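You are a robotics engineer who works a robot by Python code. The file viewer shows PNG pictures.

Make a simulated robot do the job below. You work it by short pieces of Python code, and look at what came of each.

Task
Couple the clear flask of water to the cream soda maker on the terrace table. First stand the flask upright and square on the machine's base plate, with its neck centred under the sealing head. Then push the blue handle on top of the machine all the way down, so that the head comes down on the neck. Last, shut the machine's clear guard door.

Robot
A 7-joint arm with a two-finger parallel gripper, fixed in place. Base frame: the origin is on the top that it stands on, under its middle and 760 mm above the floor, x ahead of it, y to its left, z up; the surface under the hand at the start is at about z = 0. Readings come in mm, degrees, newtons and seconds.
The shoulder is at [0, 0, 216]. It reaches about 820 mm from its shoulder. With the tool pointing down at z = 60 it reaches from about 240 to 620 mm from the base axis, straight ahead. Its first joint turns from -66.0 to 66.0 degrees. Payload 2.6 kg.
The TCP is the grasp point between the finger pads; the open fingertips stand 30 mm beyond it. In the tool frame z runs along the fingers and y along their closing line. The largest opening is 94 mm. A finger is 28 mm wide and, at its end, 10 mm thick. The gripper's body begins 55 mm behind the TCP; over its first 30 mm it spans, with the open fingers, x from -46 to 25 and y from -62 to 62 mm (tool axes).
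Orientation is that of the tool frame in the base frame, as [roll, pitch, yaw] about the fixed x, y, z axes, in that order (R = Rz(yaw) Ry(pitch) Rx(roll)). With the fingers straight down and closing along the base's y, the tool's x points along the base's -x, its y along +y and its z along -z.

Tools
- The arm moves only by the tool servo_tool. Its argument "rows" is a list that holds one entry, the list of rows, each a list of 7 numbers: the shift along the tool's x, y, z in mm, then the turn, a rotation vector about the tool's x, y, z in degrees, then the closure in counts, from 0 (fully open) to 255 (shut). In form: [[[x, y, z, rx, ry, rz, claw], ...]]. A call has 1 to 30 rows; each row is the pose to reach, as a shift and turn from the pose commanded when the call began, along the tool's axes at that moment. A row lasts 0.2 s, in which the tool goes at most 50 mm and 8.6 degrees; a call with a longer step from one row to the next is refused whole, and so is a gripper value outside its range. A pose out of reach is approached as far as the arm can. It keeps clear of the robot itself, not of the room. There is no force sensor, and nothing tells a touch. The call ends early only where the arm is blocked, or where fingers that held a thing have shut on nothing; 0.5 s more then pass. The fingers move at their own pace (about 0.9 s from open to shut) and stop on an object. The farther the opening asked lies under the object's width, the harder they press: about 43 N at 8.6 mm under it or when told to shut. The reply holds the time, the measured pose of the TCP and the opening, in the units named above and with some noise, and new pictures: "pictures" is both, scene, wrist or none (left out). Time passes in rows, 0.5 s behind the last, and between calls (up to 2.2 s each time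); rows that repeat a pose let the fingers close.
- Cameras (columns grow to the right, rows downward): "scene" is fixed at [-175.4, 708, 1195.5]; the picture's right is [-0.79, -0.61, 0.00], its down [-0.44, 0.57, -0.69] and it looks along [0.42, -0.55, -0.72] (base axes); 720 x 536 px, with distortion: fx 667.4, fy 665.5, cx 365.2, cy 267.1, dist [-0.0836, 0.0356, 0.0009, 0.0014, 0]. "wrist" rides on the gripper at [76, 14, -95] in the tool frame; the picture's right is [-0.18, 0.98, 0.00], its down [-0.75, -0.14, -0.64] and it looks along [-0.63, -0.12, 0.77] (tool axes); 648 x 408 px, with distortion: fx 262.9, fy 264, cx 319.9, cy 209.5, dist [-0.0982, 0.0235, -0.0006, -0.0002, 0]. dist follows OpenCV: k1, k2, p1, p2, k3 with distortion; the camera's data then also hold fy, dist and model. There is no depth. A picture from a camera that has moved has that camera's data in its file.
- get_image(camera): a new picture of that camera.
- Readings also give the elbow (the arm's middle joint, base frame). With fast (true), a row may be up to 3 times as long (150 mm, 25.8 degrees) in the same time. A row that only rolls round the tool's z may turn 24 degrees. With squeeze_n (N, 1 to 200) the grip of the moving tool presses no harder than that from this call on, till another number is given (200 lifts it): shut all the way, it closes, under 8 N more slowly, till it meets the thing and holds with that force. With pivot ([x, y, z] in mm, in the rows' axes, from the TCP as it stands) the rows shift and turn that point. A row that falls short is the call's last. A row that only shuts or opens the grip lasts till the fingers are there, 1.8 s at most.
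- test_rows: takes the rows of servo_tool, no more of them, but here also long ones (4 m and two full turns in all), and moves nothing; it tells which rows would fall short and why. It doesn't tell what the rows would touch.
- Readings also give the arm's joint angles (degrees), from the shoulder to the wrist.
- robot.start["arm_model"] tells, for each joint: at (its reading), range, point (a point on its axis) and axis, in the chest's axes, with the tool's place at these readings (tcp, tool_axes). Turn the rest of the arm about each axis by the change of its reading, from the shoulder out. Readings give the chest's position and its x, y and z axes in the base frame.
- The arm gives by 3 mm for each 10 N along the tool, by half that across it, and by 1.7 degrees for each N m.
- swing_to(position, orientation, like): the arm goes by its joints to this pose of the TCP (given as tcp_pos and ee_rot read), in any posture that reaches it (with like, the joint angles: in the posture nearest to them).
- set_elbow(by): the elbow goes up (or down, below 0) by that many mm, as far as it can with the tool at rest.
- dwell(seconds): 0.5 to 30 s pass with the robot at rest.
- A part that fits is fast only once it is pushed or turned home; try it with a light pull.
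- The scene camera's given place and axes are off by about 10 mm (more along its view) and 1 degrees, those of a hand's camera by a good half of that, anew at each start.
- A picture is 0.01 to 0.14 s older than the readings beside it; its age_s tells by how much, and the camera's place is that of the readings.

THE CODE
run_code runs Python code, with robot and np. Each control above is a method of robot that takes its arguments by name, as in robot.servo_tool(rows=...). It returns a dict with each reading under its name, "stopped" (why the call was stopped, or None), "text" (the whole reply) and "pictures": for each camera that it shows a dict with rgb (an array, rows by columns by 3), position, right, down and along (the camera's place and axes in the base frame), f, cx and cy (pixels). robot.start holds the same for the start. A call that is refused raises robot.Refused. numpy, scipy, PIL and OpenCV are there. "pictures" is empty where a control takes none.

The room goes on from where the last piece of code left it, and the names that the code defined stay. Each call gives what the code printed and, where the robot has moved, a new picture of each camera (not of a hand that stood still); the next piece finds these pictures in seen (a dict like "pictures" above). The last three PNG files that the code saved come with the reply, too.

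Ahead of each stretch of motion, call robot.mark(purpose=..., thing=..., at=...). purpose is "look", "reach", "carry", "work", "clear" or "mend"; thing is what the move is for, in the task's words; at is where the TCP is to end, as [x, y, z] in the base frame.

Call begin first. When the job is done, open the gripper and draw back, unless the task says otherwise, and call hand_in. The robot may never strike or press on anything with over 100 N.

Request:
begin()

```text
The code runs in /workdir/runs/start0.
time: 0.0
tcp_pos: [339.0, -61.8, 420.6]
ee_rot: [180.0, 0.0, -180.0]
finger_gap: 94.1
joint angles: [9.9, 4.0, -0.5, 72.8, -46.7, 129.7, -57.2]
elbow: [48.0, -7.9, 523.2]
chest position: [1.4, -0.2, 215.9]
chest axes: [[1.0, 0.0, 0.0], [0.0, 1.0, 0.0], [0.0, 0.0, 1.0]]
at 0 s; pictures: scene, wrist
```

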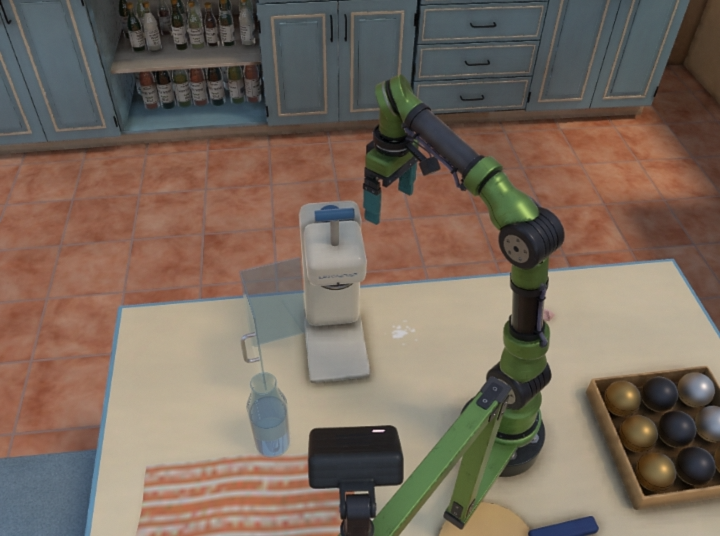

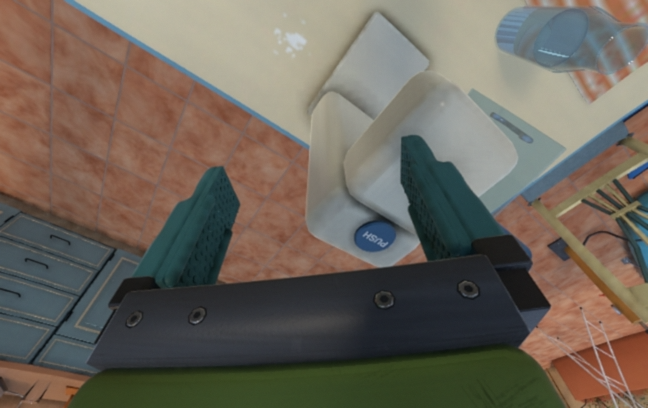

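```python
from PIL import Image
import cv2, json
S=robot.start
print(S.keys())
for k,v in S.items():
    if k!='pictures': print(k,v)
for c,p in S['pictures'].items():
    print(c,{k:v for k,v in p.items() if k!='rgb'})
im=Image.fromarray(S['pictures']['scene']['rgb'])
im.crop((220,180,420,480)).resize((800,1200),Image.BICUBIC).save('a.png')
im=Image.fromarray(S['pictures']['wrist']['rgb'])
im.crop((280,0,648,290)).resize((368*4,290*4),Image.BICUBIC).save('b.png')
```

```text
dict_keys(['stopped', 'text', 'time', 'tcp_pos', 'ee_rot', 'finger_gap', 'joint angles', 'elbow', 'chest position', 'chest axes', 'pictures', 'arm_model'])
stopped None
text time: 0.0
tcp_pos: [339.0, -61.8, 420.6]
ee_rot: [180.0, 0.0, -180.0]
finger_gap: 94.1
joint angles: [9.9, 4.0, -0.5, 72.8, -46.7, 129.7, -57.2]
elbow: [48.0, -7.9, 523.2]
chest position: [1.4, -0.2, 215.9]
chest axes: [[1.0, 0.0, 0.0], [0.0, 1.0, 0.0], [0.0, 0.0, 1.0]]
time 0.0
tcp_pos [339.0, -61.8, 420.6]
ee_rot [180.0, 0.0, -180.0]
finger_gap 94.1
joint angles [9.9, 4.0, -0.5, 72.8, -46.7, 129.7, -57.2]
elbow [48.0, -7.9, 523.2]
chest position [1.4, -0.2, 215.9]
chest axes [[1.0, 0.0, 0.0], [0.0, 1.0, 0.0], [0.0, 0.0, 1.0]]
arm_model {'at': [9.94, 4.01, -0.53, 72.77, -46.75, 129.68, -57.25], 'range': [[-64.0, 64.0], [-84.0, 118.0], [-147.0, 147.0], [2.0, 147.0], [-164.0, 164.0], [-164.0, 164.0], [-172.0, 172.0]], 'point': [[0.0, 0.0, -116.0], [0.0, 0.0, 0.0], [6.4, -1.1, 92.8], [48.6, -8.8, 307.3], [137.3, -25.1, 357.1], [339.1, -62.4, 405.3], [339.1, -62.4, 340.3]], 'axis': [[0.0, 0.0, -1.0], [0.1727, 0.985, 0.0], [0.0688, -0.0121, 0.9976], [0.1817, 0.9833, -0.0006], [0.9573, -0.1768, 0.2288], [0.7285, 0.4685, -0.4999], [0.0002, 0.0002, -1.0]], 'slides': [False, False, False, False, False, False, False], 'tcp': [339.2, -62.4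, 205.3], 'tool_axes': [[-1.0, 0.0002, -0.0002], [0.0002, 1.0, 0.0002], [0.0002, 0.0002, -1.0]]}
scene {'position': array([-175.4,  708. , 1195.5]), 'right': array([-0.7947, -0.607 ,  0.    ]), 'down': array([-0.4367,  0.5718, -0.6945]), 'along': array([ 0.4216, -0.5519, -0.7195]), 'f': 667.4, 'cx': 365.2, 'cy': 267.1, 'fy': 665.5, 'dist': array([-0.0836,  0.0356,  0.0009,  0.0014,  0.    ]), 'model': 'radial', 'age_s': 0.025}
wrist {'position': array([262.2, -47.3, 514.2]), 'right': array([0.1854, 0.9827, 0.0015]), 'down': array([ 0.753 , -0.143 ,  0.6422]), 'along': array([ 0.6314, -0.1179, -0.7665]), 'f': 262.9, 'cx': 319.9, 'cy': 209.5, 'fy': 264.0, 'dist': array([-0.0982,  0.0235, -0.0006, -0.0002,  0.    ]), 'model': 'radial', 'age_s': 0.028}
at 0 s; pictures: a.png, b.png
```

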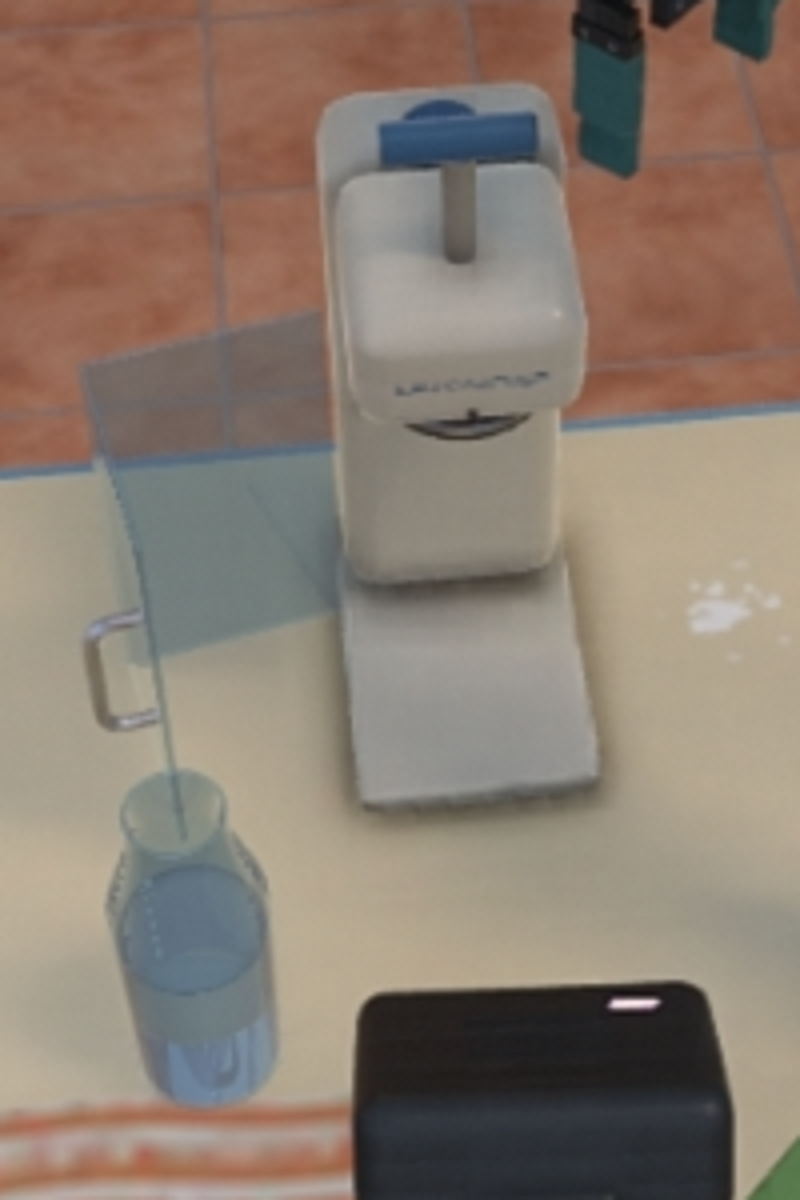

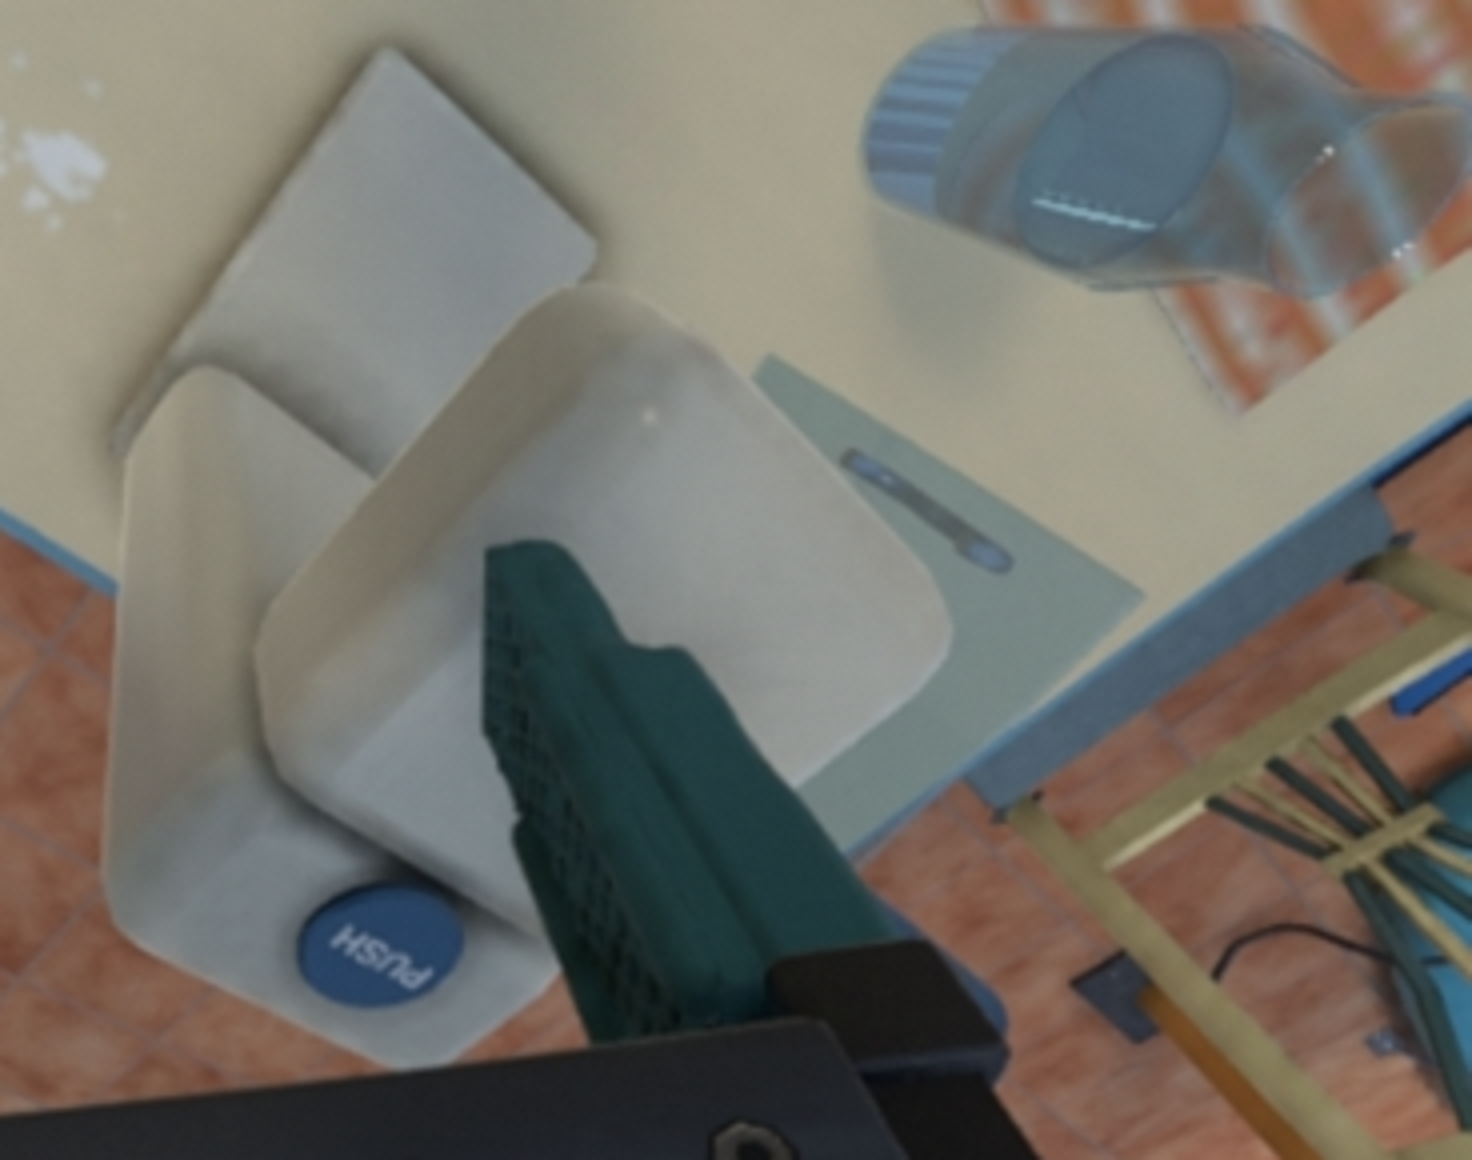

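```python
from scipy.spatial.transform import Rotation as Rot
np.set_printoptions(precision=1,suppress=True,linewidth=150)
def KD(p): return np.array([[p['f'],0,p['cx']],[0,p['fy'],p['cy']],[0,0,1]]),np.array(p['dist'],float)
def Rc(p): return np.array([p['right'],p['down'],p['along']],float)
def ray(p,uv):
    K,D=KD(p); n=cv2.undistortPointsIter(np.array([[uv]],float),K,D,None,None,(3,100,1e-9))[0,0]
    d=Rc(p).T@np.array([n[0],n[1],1]); return np.array(p['position'],float),d/np.linalg.norm(d)
def onz(p,uv,z=0):
    o,d=ray(p,uv); return o+d*(z-o[2])/d[2]
def proj(p,P):
    K,D=KD(p); P=np.atleast_2d(np.array(P,float)); X=(P-p['position'])@Rc(p).T
    return cv2.projectPoints(X,np.zeros(3),np.zeros(3),K,D)[0][:,0]
def tri(*obs):
    A=np.zeros((3,3));b=np.zeros(3);rs=[]
    for p,uv in obs:
        o,d=ray(p,uv);M=np.eye(3)-np.outer(d,d);A+=M;b+=M@o;rs.append((o,M))
    X=np.linalg.solve(A,b); return X,[round(float(np.linalg.norm(M@(X-o))),1) for o,M in rs]
def crop(p,box,s,name):
    im=Image.fromarray(p['rgb'] if isinstance(p,dict) else p).crop(box); im.resize((int(im.width*s),int(im.height*s)),Image.BICUBIC).save(name)
sc0=S['pictures']['scene'];w0=S['pictures']['wrist']
A=lambda x,y:(220+x/4-.5,180+y/4-.5)
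B=lambda x,y:(280+x/4-.5,y/4-.5)
print('stain',tri((sc0,A(715,612)),(w0,B(65,163))),onz(sc0,A(715,612)),onz(w0,B(65,163)))
print('plate FR',tri((sc0,A(598,775)),(w0,B(388,48))))
print('plate FL',tri((sc0,A(362,800)),(w0,B(598,245))))
print('flask mouth',tri((sc0,A(175,812)),(w0,B(1375,198))))
print('water',tri((sc0,A(193,930)),(w0,B(1125,150))))
print('button',tri((sc0,A(440,122)),(w0,B(380,945))))
print('door top free',tri((sc0,A(140,555)),(w0,B(1143,595))))
print('door bot free',tri((sc0,A(184,840)),(w0,B(770,355))))
print('handle top',tri((sc0,A(92,630)),(w0,B(1000,560))))
print('handle bot',tri((sc0,A(108,725)),(w0,B(870,470))))
for uv in [(120,306),(673,259),(87,535)]: print('table',onz(sc0,uv))
print('flask base',onz(sc0,A(215,1060)),onz(w0,B(945,120)))
print('scene check TCP',proj(sc0,[[339,-61.8-52,390.6],[339,-61.8+52,390.6]]))
```

```text
stain (array([321.6, -88.9,  12.1]), [14.5, 14.5]) [339.5 -89.8   0. ] [310.2 -97.4   0. ]
plate FR (array([304.4,  44.6,  17.2]), [13.8, 13.8])
plate FL (array([395. , 132.4,   8.9]), [14.9, 14.9])
flask mouth (array([366.6, 283.3, 201. ]), [9.9, 9.9])
water (array([365.6, 285. , 105.5]), [11.7, 11.7])
button (array([470.8, -29.5, 330.5]), [9.5, 9.5])
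door top free (array([449.2, 214.5, 253.3]), [7.9, 7.9])
door bot free (array([451.9, 213.1,  14.4]), [12.5, 12.5])
handle top (array([478.6, 225.2, 181.5]), [11.8, 11.8])
handle bot (array([480.7, 222.7,  97.4]), [15.4, 15.4])
table [911.7 248.5   0. ]
table [ -82.7 -710.2    0. ]
table [515.7 641.6  -0. ]
flask base [371.9 293.5   0. ] [354.2 278.7   0. ]
scene check TCP [[413.2 195. ]
 [380.3 224.7]]
at 0 s; pictures: none, as the robot has not moved
```

```python
def avg(cam,n=6):
    ps=[robot.get_image(camera=cam)['pictures'][cam] for i in range(n)]
    p=dict(ps[-1]); p['rgb']=np.clip(np.mean([q['rgb'].astype(float) for q in ps],0)+.5,0,255).astype(np.uint8)
    for k in ['position','right','down','along']: p[k]=np.mean([q[k] for q in ps],0)
    return p
r=robot.get_image(camera='scene'); print(r['text'], r.keys())
sc0=avg('scene',5); w0=avg('wrist',5)
print(w0['position'],w0['along']*100)
crop(sc0,(290,130,450,300),7,'a.png')
crop(sc0,(225,240,385,470),5,'b.png')
crop(w0,(80,110,560,380),3,'c.png')
```

```text
taken dict_keys(['stopped', 'text', 'taken', 'pictures'])
[262.2 -47.3 514.2] [ 63.1 -11.8 -76.6]
at 0 s; pictures: a.png, b.png, c.png
```

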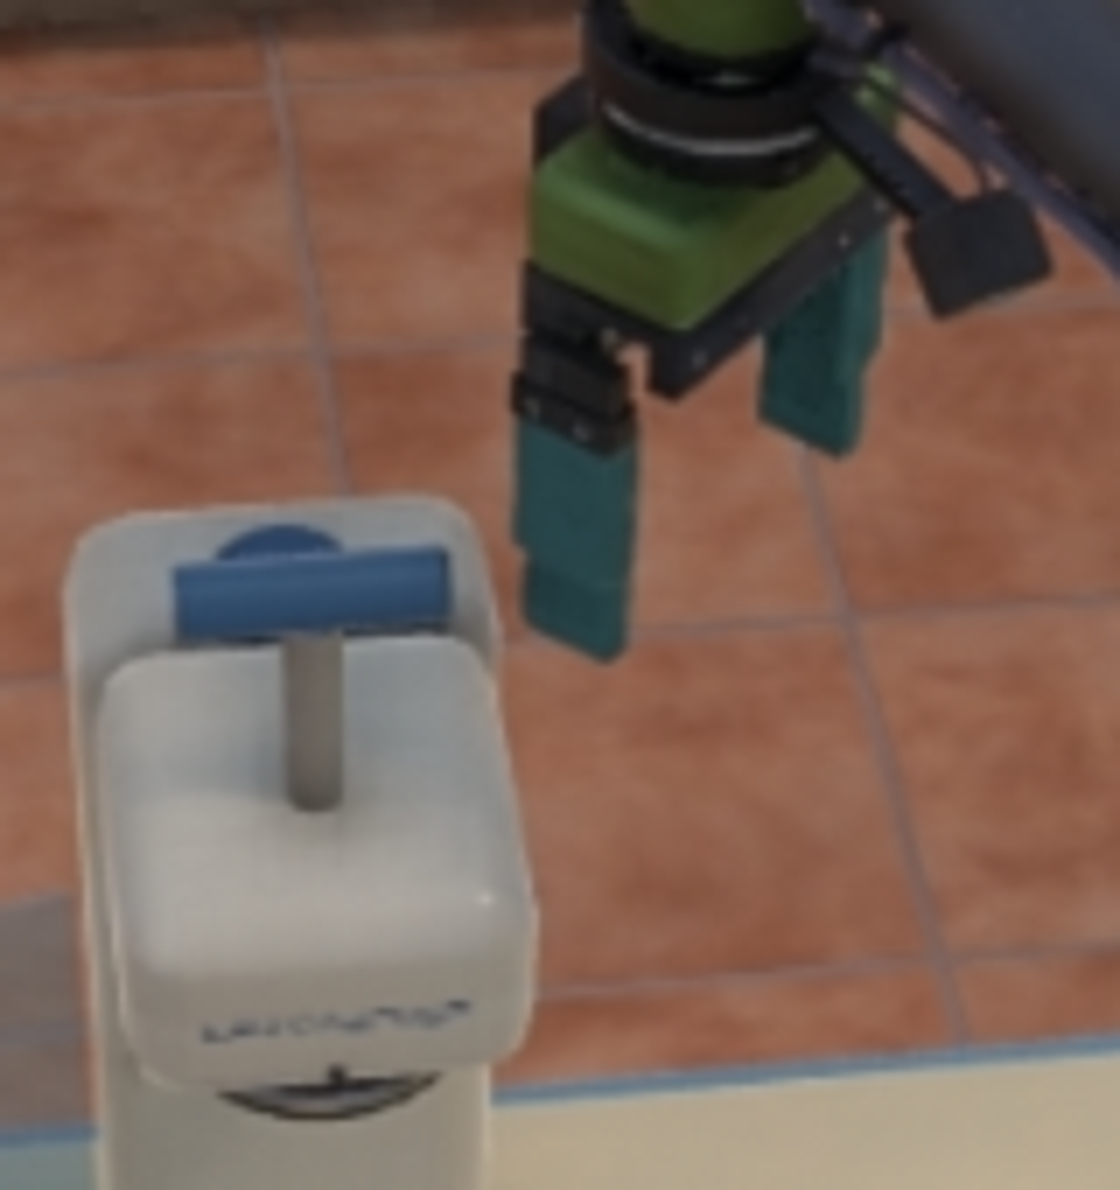

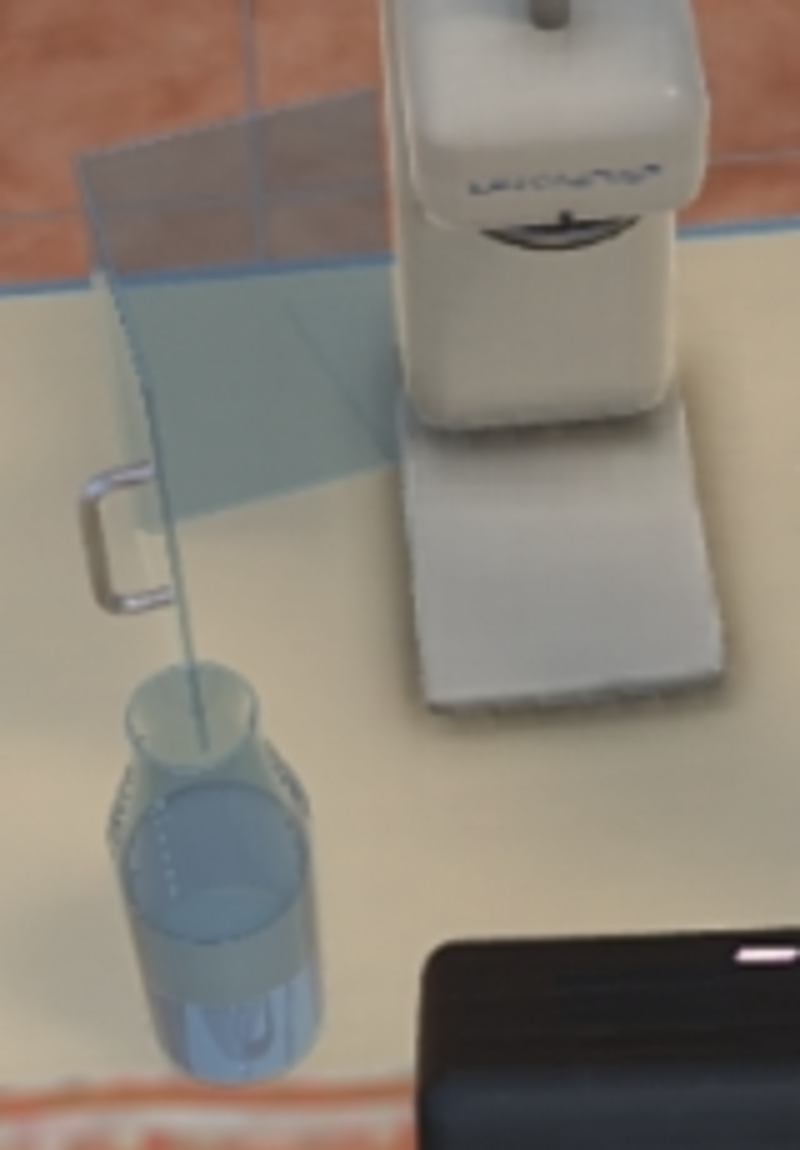

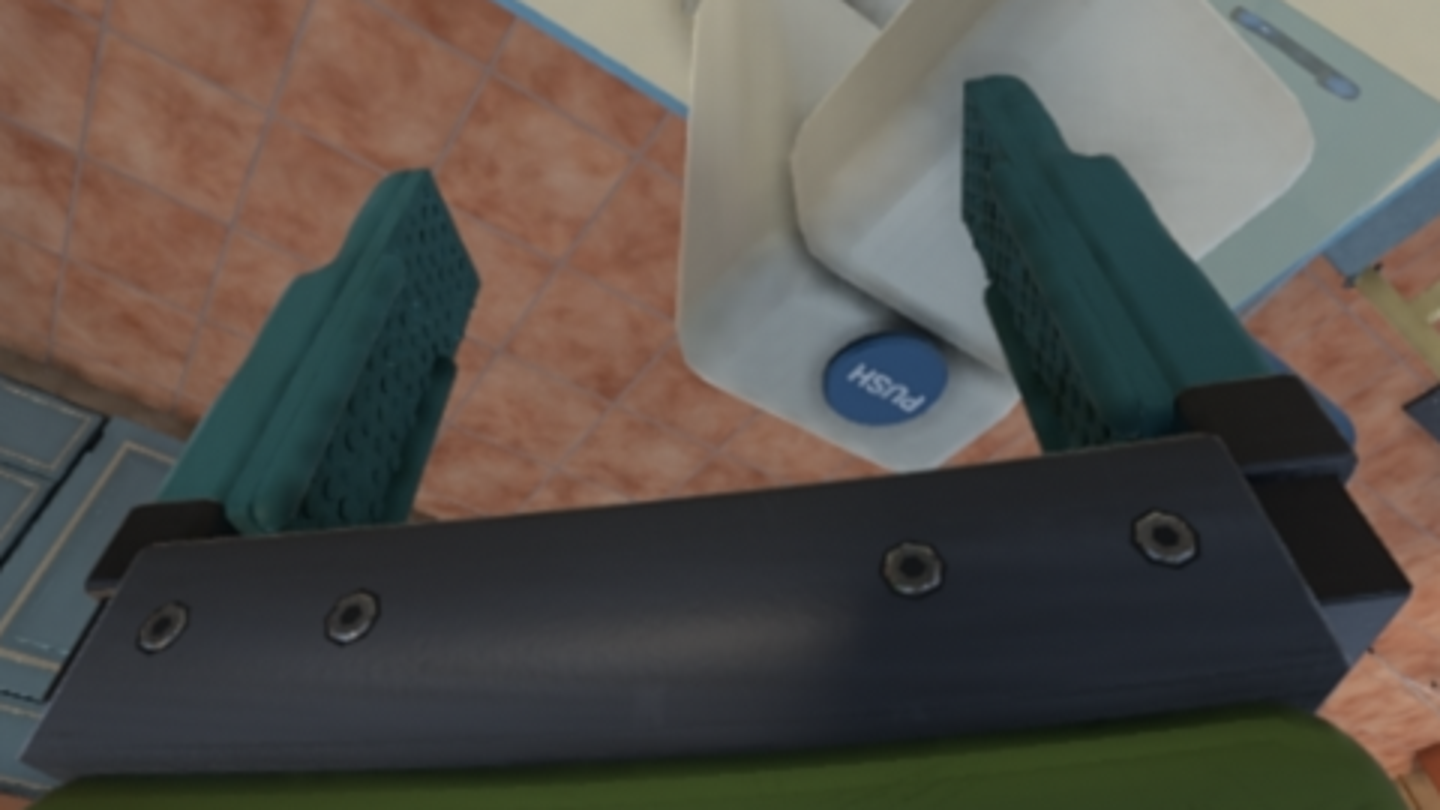

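```python
from scipy.optimize import least_squares
def RT(r): return Rot.from_euler('xyz',r['ee_rot'],degrees=True).as_matrix(),np.array(r['tcp_pos'],float)
R0,T0=RT(S)
C=lambda x,y:(80+x/3-.5,110+y/3-.5)
A7=lambda x,y:(290+x/7-.5,130+y/7-.5)
B5=lambda x,y:(225+x/5-.5,240+y/5-.5)
print('cam in tool',R0.T@(w0['position']-T0))
for P,uv in [((14,-47,30),C(428,170)),((-14,-47,30),C(480,285)),((14,47,30),C(965,82)),((-14,47,30),C(963,215))]:
    print(P,proj(w0,T0+R0@P),np.array(uv))
for P,uv in [((14,-47,30),A7(838,458)),((-14,-47,30),A7(760,415)),((14,57,30),A7(608,662)),((-14,57,30),A7(525,618))]:
    print(P,proj(sc0,T0+R0@P),np.array(uv))
M=S['arm_model']; q0=np.array(M['at']); PT=np.array(M['point']); AX=np.array(M['axis']); AX/=np.linalg.norm(AX,axis=1)[:,None]
RG=np.array(M['range']); CH=np.array([0,0,216.])
def fk(q,full=False):
    R=np.eye(3);t=np.zeros(3);pts=[]
    for i in range(7):
        pts.append(R@PT[i]+t+CH)
        Ri=Rot.from_rotvec(AX[i]*np.radians(q[i]-q0[i])).as_matrix()
        t=t+R@(PT[i]-Ri@PT[i]);R=R@Ri
    o=(R@np.array(M['tool_axes']).T,R@np.array(M['tcp'])+t+CH)
    return o+(np.array(pts),) if full else o
pts=fk(q0,True)[2]
im=cv2.resize(sc0['rgb'],None,fx=2,fy=2,interpolation=cv2.INTER_CUBIC)
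for uv in proj(sc0,np.vstack([pts,[0,0,0]])): cv2.circle(im,tuple(((uv+.5)*2).astype(int)),3,(255,0,0),-1)
th=np.linspace(0,6.283,60)
for uv in proj(sc0,np.c_[90*np.cos(th),90*np.sin(th),0*th]): cv2.circle(im,tuple(((uv+.5)*2).astype(int)),1,(255,0,0),-1)
Image.fromarray(im).save('a.png')
```

```text
cam in tool [ 76.8  14.5 -93.6]
(14, -47, 30) [[230.2 166.7]] [222.2 166.2]
(-14, -47, 30) [[248.2 205.9]] [239.5 204.5]
(14, 47, 30) [[405.7 136.5]] [401.2 136.8]
(-14, 47, 30) [[405.1 181.9]] [400.5 181.2]
(14, -47, 30) [[417.9 199.3]] [409.2 194.9]
(-14, -47, 30) [[405.6 193.5]] [398.1 188.8]
(14, 57, 30) [[384.9 229.4]] [376.4 224.1]
(-14, 57, 30) [[372.3 223. ]] [364.5 217.8]
at 0 s; pictures: a.png
```

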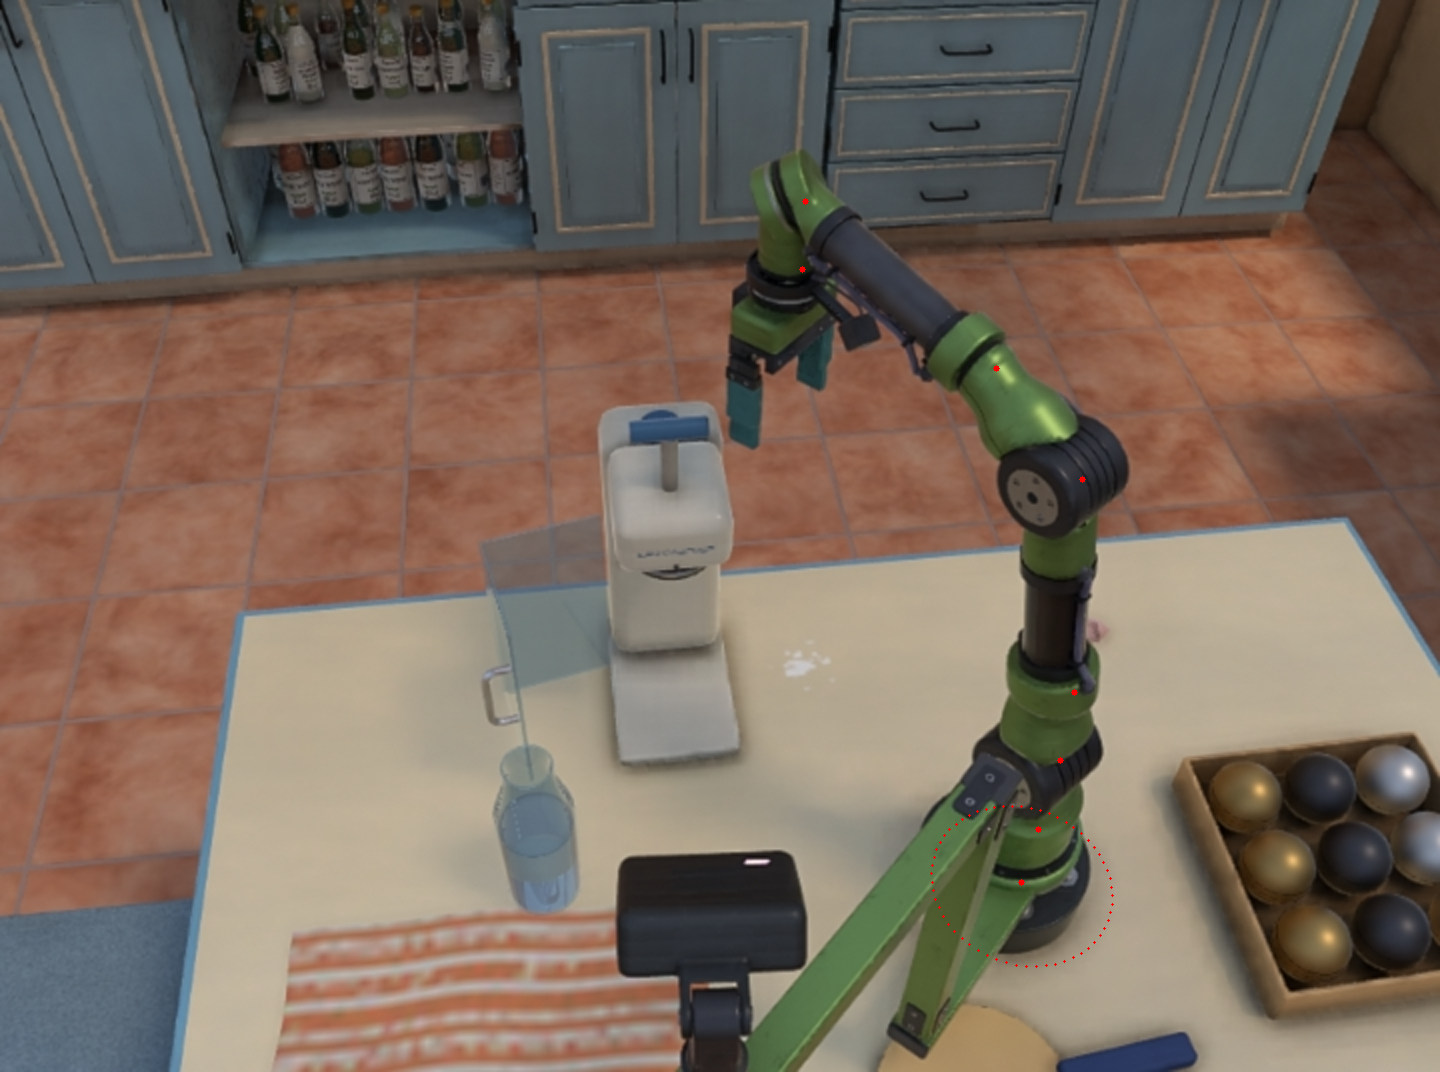

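```python
# views: name -> (picture, kind)
V={'s':(sc0,'s'),'w0':(w0,'w')}
def corr(p,c):
    q=dict(p); R=Rc(p); q['position']=np.array(p['position'])+R.T@c[:3]
    R2=Rot.from_rotvec(np.radians(c[3:6])).as_matrix()@R
    q['right'],q['down'],q['along']=R2; return q
known=[('w0',T0+R0@P,uv,1.5) for P,uv in [((14,-47,30),C(428,170)),((-14,-47,30),C(480,285)),((14,47,30),C(965,82)),((-14,47,30),C(963,215))]]
known+=[('s',T0+R0@P,uv,.8) for P,uv in [((14,-47,30),A7(838,458)),((-14,-47,30),A7(760,415)),((14,57,30),A7(608,662)),((-14,57,30),A7(525,618))]]
known+=[('s',np.array([0,0,0.]),(502.5,435.5),2.5)]
PTS={'stain':({'s':A(715,612),'w0':B(65,163)},0),
'plFR':({'s':B5(724,672),'w0':B(388,46)},None),
'plFL':({'s':B5(425,703),'w0':B(600,245)},None),
'mouth':({'s':B5(193,717),'w0':B(1375,198)},None),
'water':({'s':B5(216,862),'w0':B(1125,150)},None),
'button':({'s':A7(280,572),'w0':B(380,945)},None),
'dbot':({'s':B5(204,750),'w0':B(770,355)},None),
'htop':({'s':B5(90,490),'w0':B(997,560)},None),
'hbot':({'s':B5(110,605),'w0':B(858,462)},None),
'cloth':({'s':(146,466.5),'w0':B(1240,415)},1),
}
def BA(verbose=True):
    global cs,cw,X
    names=list(PTS); x0=np.r_[np.zeros(12),np.concatenate([tri(*[(V[v][0],uv) for v,uv in PTS[n][0].items()])[0] for n in names])]
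    def res(x):
        cam={k:corr(p,x[:6] if t=='s' else x[6:12]) for k,(p,t) in V.items()}
        r=[x[:3]/[7,7,12],x[3:6]/.7,x[6:9]/4,x[9:12]/.45]
        for v,P,uv,s in known: r.append((proj(cam[v],P)[0]-uv)/s)
        for i,n in enumerate(names):
            P=x[12+3*i:15+3*i]
            for v,uv in PTS[n][0].items(): r.append((proj(cam[v],P)[0]-uv)/.8)
            if PTS[n][1] is not None: r.append([(P[2]-PTS[n][1])/1.])
        return np.concatenate(r)
    o=least_squares(res,x0,loss='soft_l1',f_scale=2); x=o.x; cs,cw=x[:6],x[6:12]
    X={n:x[12+3*i:15+3*i] for i,n in enumerate(names)}
    sd=np.sqrt(np.diag(np.linalg.inv(o.jac.T@o.jac)))
    if verbose:
        print('cs',np.round(cs,2).tolist(),'cw',np.round(cw,2).tolist(),'cost',o.cost)
        for i,n in enumerate(names): print(n,X[n],'sd',sd[12+3*i:15+3*i],{v:np.round(proj(cam(v),X[n])[0]-uv,1).tolist() for v,uv in PTS[n][0].items()})
        print([ (v,np.round(proj(cam(v),P)[0]-uv,1).tolist()) for v,P,uv,s in known])
def cam(v): return corr(V[v][0],cs if V[v][1]=='s' else cw)
BA()
s=cam('s');w=cam('w0')
print('door top free',tri((s,B5(148,390)),(w,B(1143,595))))
for z in (10,15): print('door corner bottom',onz(s,B5(143,535),z),'panel bottom near hinge',onz(s,B5(395,462),z))
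for z in (245,255): print('door corner top',onz(s,B5(78,158),z),'panel top near hinge',onz(s,B5(375,90),z))
for z in (330,345,360): print('stem base',onz(s,A7(315,790),z))
for z in (390,405,420): print('bar',onz(s,A7(175,603),z),onz(s,A7(450,585),z))
print('col front',onz(s,B5(545,424),12))
```

```text
cs [-0.68, 1.38, 2.78, 0.37, -0.77, 0.3] cw [2.18, -1.23, 2.25, 0.51, -0.54, 0.07] cost 16.552112200936207
stain [316.1 -92.2  -0.1] sd [2.4 2.2 1. ] {'s': [-0.0, -0.3], 'w0': [0.1, -0.2]}
plFR [296.7  43.9   8.8] sd [2.6 2.2 3.6] {'s': [-0.2, -0.1], 'w0': [-0.1, -0.1]}
plFL [386.  133.1   8. ] sd [2.9 2.5 3.3] {'s': [0.5, 0.3], 'w0': [0.2, 0.4]}
mouth [357.9 281.4 200.7] sd [2.3 2.7 1.8] {'s': [-0.5, -0.3], 'w0': [-0.1, -0.3]}
water [356.5 283.  106.1] sd [2.7 2.9 2.2] {'s': [-0.0, -0.0], 'w0': [-0.0, -0.0]}
button [450.4 -25.  338.8] sd [2.2 1.  2.2] {'s': [0.1, 0.2], 'w0': [-0.0, 0.1]}
dbot [441.1 212.   17.7] sd [3.1 2.9 3. ] {'s': [-0.4, -0.3], 'w0': [-0.1, -0.4]}
htop [466.5 222.7 183.4] sd [2.4 2.5 2.1] {'s': [0.2, 0.2], 'w0': [0.0, 0.2]}
hbot [468.8 218.3  96.7] sd [4.  3.2 3.7] {'s': [2.2, 1.8], 'w0': [0.3, 3.0]}
cloth [512.4 477.7   1. ] sd [4.  4.2 1. ] {'s': [-0.4, -0.4], 'w0': [-0.1, -0.6]}
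[('w0', [-0.1, -0.5]), ('w0', [1.4, 0.9]), ('w0', [-0.6, -1.4]), ('w0', [-0.5, 0.3]), ('s', [0.6, -0.5]), ('s', [-0.6, -0.3]), ('s', [0.2, 0.3]), ('s', [-0.5, 0.0]), ('s', [-1.8, 1.0])]
door top free (array([437.9, 211.4, 256.3]), [1.4, 1.4])
door corner bottom [541.6 142.8  10. ] panel bottom near hinge [480.5  43.9  10. ]
door corner bottom [538.5 145.2  15. ] panel bottom near hinge [477.7  46.7  15. ]
door corner top [546.3 137.5 245. ] panel top near hinge [479.   38.3 245. ]
door corner top [538.7 143.5 255. ] panel top near hinge [472.1  45.3 255. ]
stem base [395.1  28.9 330. ]
stem base [385.2  40.7 345. ]
stem base [375.3  52.5 360. ]
bar [427.   44.5 390. ] [375.6  -4.2 390. ]
bar [415.8  56.9 405. ] [365.4   9.1 405. ]
bar [404.6  69.3 420. ] [355.1  22.4 420. ]
col front [440.  -13.1  12. ]
at 0 s; pictures: none, as the robot has not moved
```

```python
th=np.linspace(0,2*np.pi,72)
def circ(c,r,z): return np.c_[c[0]+r*np.cos(th),c[1]+r*np.sin(th),z+0*th]
def over(p,box,sc,curves,name,dots=True):
    im=np.array(Image.fromarray(p['rgb']).crop(box).resize((int((box[2]-box[0])*sc),int((box[3]-box[1])*sc)),Image.BICUBIC))
    for cv in curves:
        cv=np.atleast_2d(cv); Xc=(cv-p['position'])@Rc(p).T; ok=(Xc[:,2]>5)&(np.hypot(Xc[:,0],Xc[:,1])<2*Xc[:,2])
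        if not ok.any(): continue
        for uv in (proj(p,cv[ok])+.5-box[:2])*sc: cv2.circle(im,(int(uv[0]),int(uv[1])),1,(255,0,0),-1)
    Image.fromarray(im).save(name)
def seg(a,b,n=30): return np.linspace(a,b,n)
F=np.array([357,282.])
prof=[(38,0),(39,45),(39,106),(39,130),(26,180),(26,200)]
over(s,(235,360,305,470),9,[circ(F,r,z) for r,z in prof],'a.png')
over(w,(480,0,648,100),7,[circ(F,r,z) for r,z in prof],'b.png')
for z in (40,60,80): print('strut foot',onz(s,(455,517),z))
for z in (350,400,450): print('post top',onz(s,(493,393),z))
def ori(yaw,tilt,roll=0):
    # tool z at heading yaw, tilt below horizontal; roll 0 = camera on top
    y,t=np.radians([yaw,tilt]); z=np.array([np.cos(y)*np.cos(t),np.sin(y)*np.cos(t),-np.sin(t)]); x=np.array([np.cos(y)*np.sin(t),np.sin(y)*np.sin(t),np.cos(t)])
    return np.c_[x,np.cross(z,x),z]@Rot.from_euler('z',roll,degrees=True).as_matrix()
def ik(R,T,q):
    q=np.array(q,float)
    def f(x):
        R2,T2=fk(x); return np.r_[T2-T,Rot.from_matrix(R2@R.T).as_rotvec()*300,(x-q)*.02]
    o=least_squares(f,np.clip(q,RG[:,0]+.01,RG[:,1]-.01),bounds=(RG[:,0],RG[:,1])); return o.x,np.linalg.norm(o.fun[:6])
def rows_to(poses,Rb,Tb):
    return [[*map(float,Rb.T@(T-Tb)),*map(float,Rot.from_matrix(Rb.T@R).as_rotvec(degrees=True)),float(g)] for R,T,g in poses]
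print(ori(0,90,-180))
ps=[(ori(5,65,-160),np.array([250,50,330.]),0),(ori(25,45,-90),np.array([255,175,220.]),0),(ori(25,22,0),np.array([280,246,125.]),0),(ori(25,22,0),np.array([350,279,85.]),0)]
print(robot.test_rows(rows=[rows_to(ps,R0,T0)])['text'])
q=q0
for R,T,g in ps+[(ori(-20,22),np.array([379,46,95.]),0)]:
    q,e=ik(R,T,q); P=fk(q,True)[2]; print(q,e,'elbow',P[3],'wrist',P[5])
```

```text
strut foot [-20.7 214.6  40. ]
strut foot [-23.3 223.2  60. ]
strut foot [-26.  231.7  80. ]
post top [ -6.  150.7 350. ]
post top [-16.  183.7 400. ]
post top [-26.  216.8 450. ]
[[-1.  0.  0.]
 [ 0.  1.  0.]
 [-0.  0. -1.]]
would fall short: row 2, 3, 4 (row 2: joint 4 at its end (1 is at the shoulder); short by 7.0 mm and 2.0 degrees; another posture of the arm reaches the last pose)
[ 16.1 -34.3  16.8 123.8  -8.7  76.2  -9.4] 0.017595724773927013 elbow [-144.5   50.   487.1] wrist [165.8  42.7 511.3]
[ 34.5 -49.9  50.7 147.   62.2  47.1  23.1] 3.86929828580362 elbow [-173.8  145.6  429.3] wrist [129.4 117.7 364.5]
[ 49.6 -84.   95.7 147.  143.4  47.3  91.6] 25.36820382435506 elbow [-179.   252.9  245.7] wrist [123.1 193.1 201. ]
[ 64.  -84.  104.8 137.9 156.3  52.1  77.7] 5.3412054716397135 elbow [-111.3  289.6  241.4] wrist [176.8 203.2 161.2]
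[ 64.  -84.  102.2 147.  134.   14.1 132.6] 61.18919777617237 elbow [-110.9  289.6  242.6] wrist [162.8 156.9 176.5]
at 0 s; pictures: scene, wrist, a.png, b.png
```

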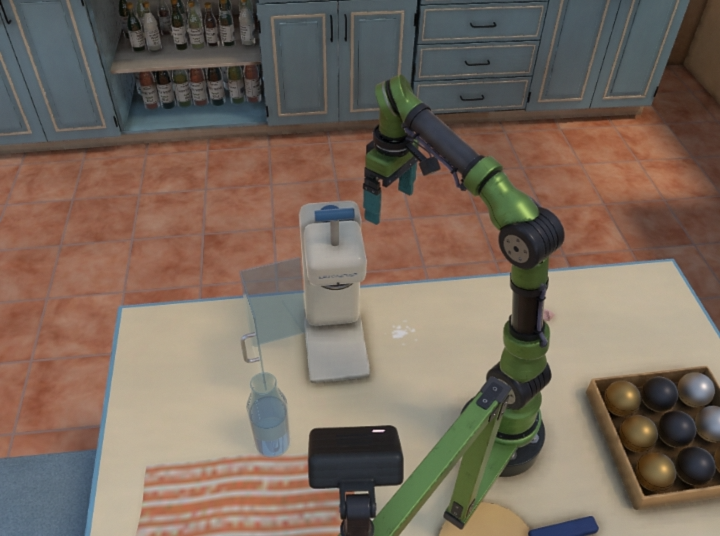

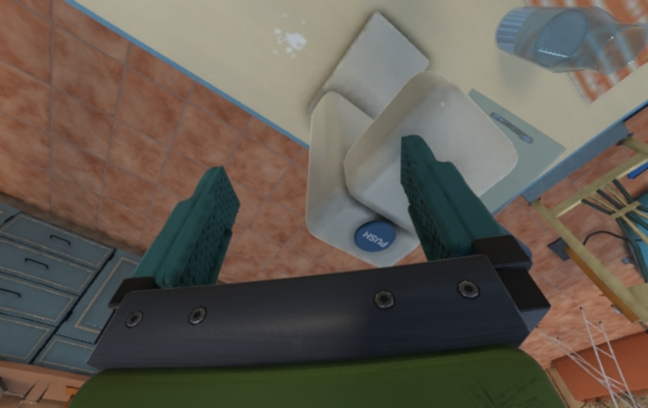

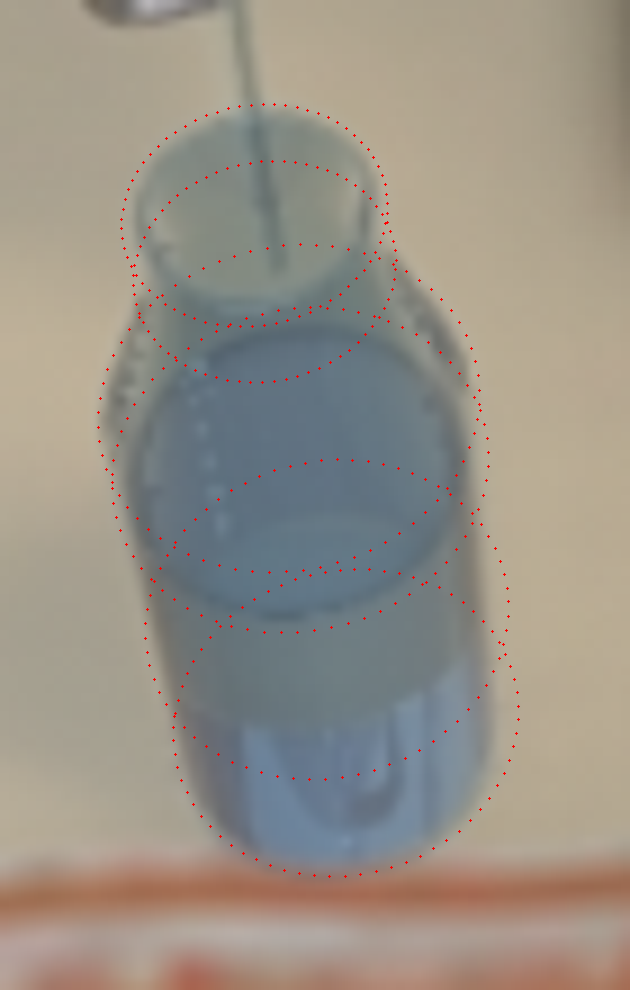

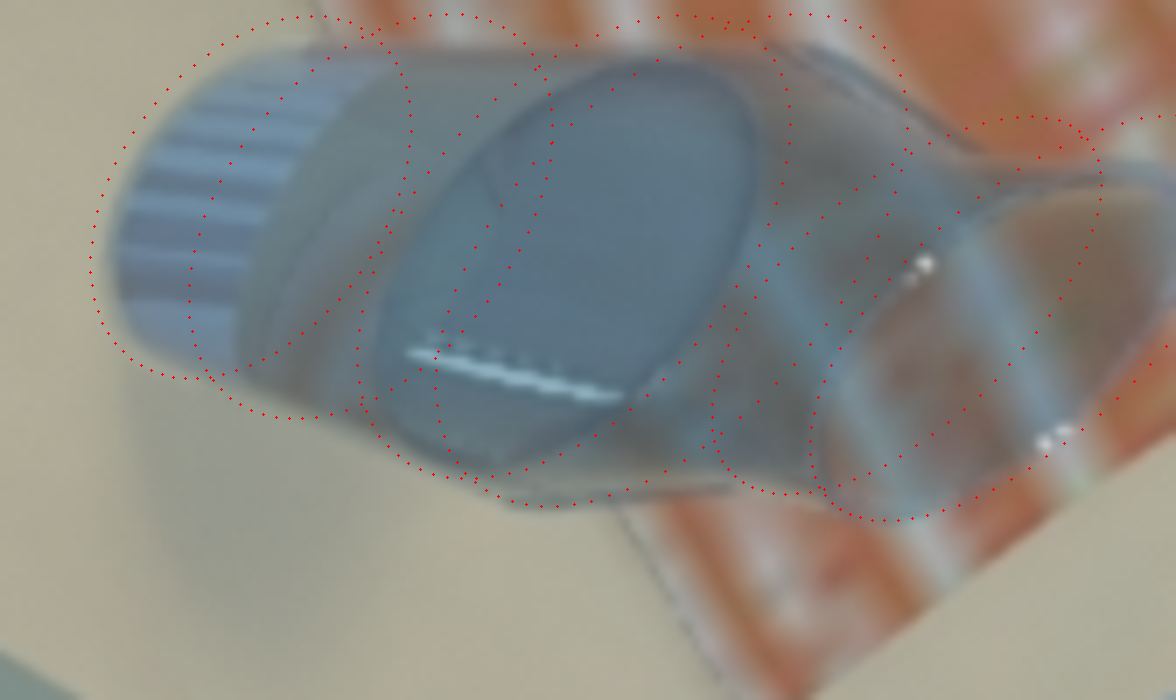

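```python
from scipy.interpolate import CubicSpline, PchipInterpolator
F=np.array([359,282.]); H=np.array([386,43.]); ang=-45.
def MF(u,v,z):
    a=np.radians(ang); return np.array([H[0]+u*np.cos(a)-v*np.sin(a),H[1]+u*np.sin(a)+v*np.cos(a),z])
def toM(P):
    a=np.radians(ang); P=np.atleast_2d(P); d=P[:,:2]-H; return np.c_[d@[np.cos(a),np.sin(a)],d@[-np.sin(a),np.cos(a)],P[:,2]]
def sdbox(P,lo,hi):
    d=np.maximum(np.array(lo)-P,P-np.array(hi)); return np.linalg.norm(np.maximum(d,0),axis=1)+np.minimum(d.max(1),0)
def sdwall(P,a,b,z0,z1):
    a=np.array(a,float);b=np.array(b,float);t=np.clip((P[:,:2]-a)@(b-a)/max((b-a)@(b-a),1e-9),0,1)
    return np.hypot(np.linalg.norm(P[:,:2]-a-t[:,None]*(b-a),axis=1),np.maximum(0,np.maximum(z0-P[:,2],P[:,2]-z1)))
def boxpts(lo,hi,st=7):
    g=np.stack(np.meshgrid(*[np.linspace(l,h,max(2,int((h-l)/st)+1)) for l,h in zip(lo,hi)]),-1).reshape(-1,3)
    return g[(np.isclose(g,lo)|np.isclose(g,hi)).any(1)]
def hand(gap=94):
    g=gap/2
    return np.vstack([boxpts((-14,g,0),(14,g+10,30)),boxpts((-14,-g-10,0),(14,-g,30)),boxpts((-16,g,-55),(16,g+17,0)),boxpts((-16,-g-17,-55),(16,-g,0)),boxpts((-46,-62,-115),(25,62,-55)),boxpts((60,-6,-120),(98,34,-82)),boxpts((-38,-38,-230),(38,38,-115),12)])
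def clear(P):
    m=toM(P); rr=np.interp(P[:,2],[0,130,175,200],[36,36,24,24])
    return dict(head=sdbox(m,(-60,-55,262),(80,55,350)).min(),col=sdbox(m,(76,-60,0),(165,60,340)).min(),bar=sdbox(m,(-10,-38,400),(10,38,423)).min(),
      plate=sdbox(m,(-64,-64,0),(80,64,12)).min(),
      flask=np.hypot(np.maximum(0,np.linalg.norm(P[:,:2]-F,axis=1)-rr),np.maximum(0,P[:,2]-200)).min(),door=min(sdwall(P,(439,212),(539,144),15,256).min(),sdwall(P,(470,38),(539,144),15,256).min()),table=P[:,2].min())
def spline(W,v=36,wdeg=7.0,ease=True,minn=2):
    # W rows: x,y,z,heading,tilt,roll,grip -> eased poses
    W=np.array(W,float); Rs=[ori(*w[3:6]) for w in W]
    d=[max(np.linalg.norm(W[i+1,:3]-W[i,:3])/v,np.degrees(Rot.from_matrix(Rs[i].T@Rs[i+1]).magnitude())/wdeg,.05) for i in range(len(W)-1)]
    t=np.r_[0,np.cumsum(d)]; f=PchipInterpolator(t,W)
    n=max(minn,int(np.ceil(t[-1]+(1.5 if ease else 0)))); k=np.arange(n)+.5
    sp=np.minimum(1,np.minimum(k,n-k)/1.7+.1) if ease else np.ones(n); tt=np.cumsum(sp)/sp.sum()*t[-1]
    return [(ori(*x[3:6]),x[:3],float(np.clip(round(x[6]),0,255))) for x in f(tt)]
def check(ps,Rb,Tb,gap=94):
    hp=hand(gap); cl=[clear(hp@R.T+T) for R,T,g in ps]
    print('n',len(ps),{k:(round(min(c[k] for c in cl)),int(np.argmin([c[k] for c in cl]))) for k in cl[0]})
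    a=[(Rb,Tb,0)]+list(ps)
    print('max step',round(max(np.linalg.norm(a[i+1][1]-a[i][1]) for i in range(len(ps))),1),round(max(np.degrees(Rot.from_matrix(a[i][0].T@a[i+1][0]).magnitude()) for i in range(len(ps))),1))
camR=Rc(cam('w0'))@R0; camT=R0.T@(cam('w0')['position']-T0)
def simcam(R,T):
    p=dict(w0); p['position']=T+R@camT; p['right'],p['down'],p['along']=camR@R.T; return p
def wirebox(lo,hi):
    c=[[MF(x,y,z) for x,y in [(lo[0],lo[1]),(hi[0],lo[1]),(hi[0],hi[1]),(lo[0],hi[1])]] for z in (lo[2],hi[2])]
    return [seg(c[k][i],c[k][(i+1)%4]) for k in (0,1) for i in range(4)]+[seg(c[0][i],c[1][i]) for i in range(4)]
def model(): return wirebox((-60,-55,262),(80,55,350))+wirebox((-64,-64,0),(80,64,12))+[circ(H,28,240),seg(MF(0,0,240),MF(0,0,412)),seg(MF(0,-36,412),MF(0,36,412))]+[circ(F,r,z) for r,z in [(36,0),(36,130),(24,200)]]
W1=[[339,-61.8,420.6,0,90,-180,0],[262,-15,400,-5,86,-168,0],[222,105,310,-8,68,-140,0],[250,200,190,-5,45,-100,0]]
p1=spline(W1,v=34,wdeg=6.5); check(p1,R0,T0)
W2=[W1[-1],[268,250,145,5,30,-45,0],[282,268.5,118,10,22,0,0]]
p2=spline(W2,v=34,wdeg=6.8); check(p2,*p1[-1][:2])
print(robot.test_rows(rows=[rows_to(p1[1::2]+p2[1::2]+[p2[-1],(ori(10,22),np.array([354,281,85.]),0),(ori(-42,22),np.array([310,115,110.]),0),(ori(-42,22),np.array([382,46,97.]),0)],R0,T0)])['text'])
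over(simcam(*p1[-1][:2]),(0,0,648,408),1.5,model(),'a.png');print(simcam(*p1[-1][:2])['position'])
over(simcam(*p1[-5][:2]),(0,0,648,408),1.5,model(),'b.png')
over(simcam(*p2[3][:2]),(0,0,648,408),1.5,model(),'c.png')
```

```text
n 17 {'head': (22, 3), 'col': (86, 0), 'bar': (17, 0), 'plate': (184, 16), 'flask': (56, 16), 'door': (128, 16), 'table': (127, 16)}
max step 35.5 6.4
n 16 {'head': (111, 0), 'col': (233, 0), 'bar': (210, 0), 'plate': (137, 15), 'flask': (29, 14), 'door': (115, 15), 'table': (85, 9)}
max step 10.2 6.5
would fall short: row 10, 11, 12, 13, 14, 15, 16, 17, 18, 19 (row 10: the arm would meet the robot's body; short by 19.0 mm and 13.0 degrees; another posture of the arm reaches the last pose)
[194.8 282.7 256.6]
at 0 s; pictures: scene, wrist, a.png, b.png, c.png
```

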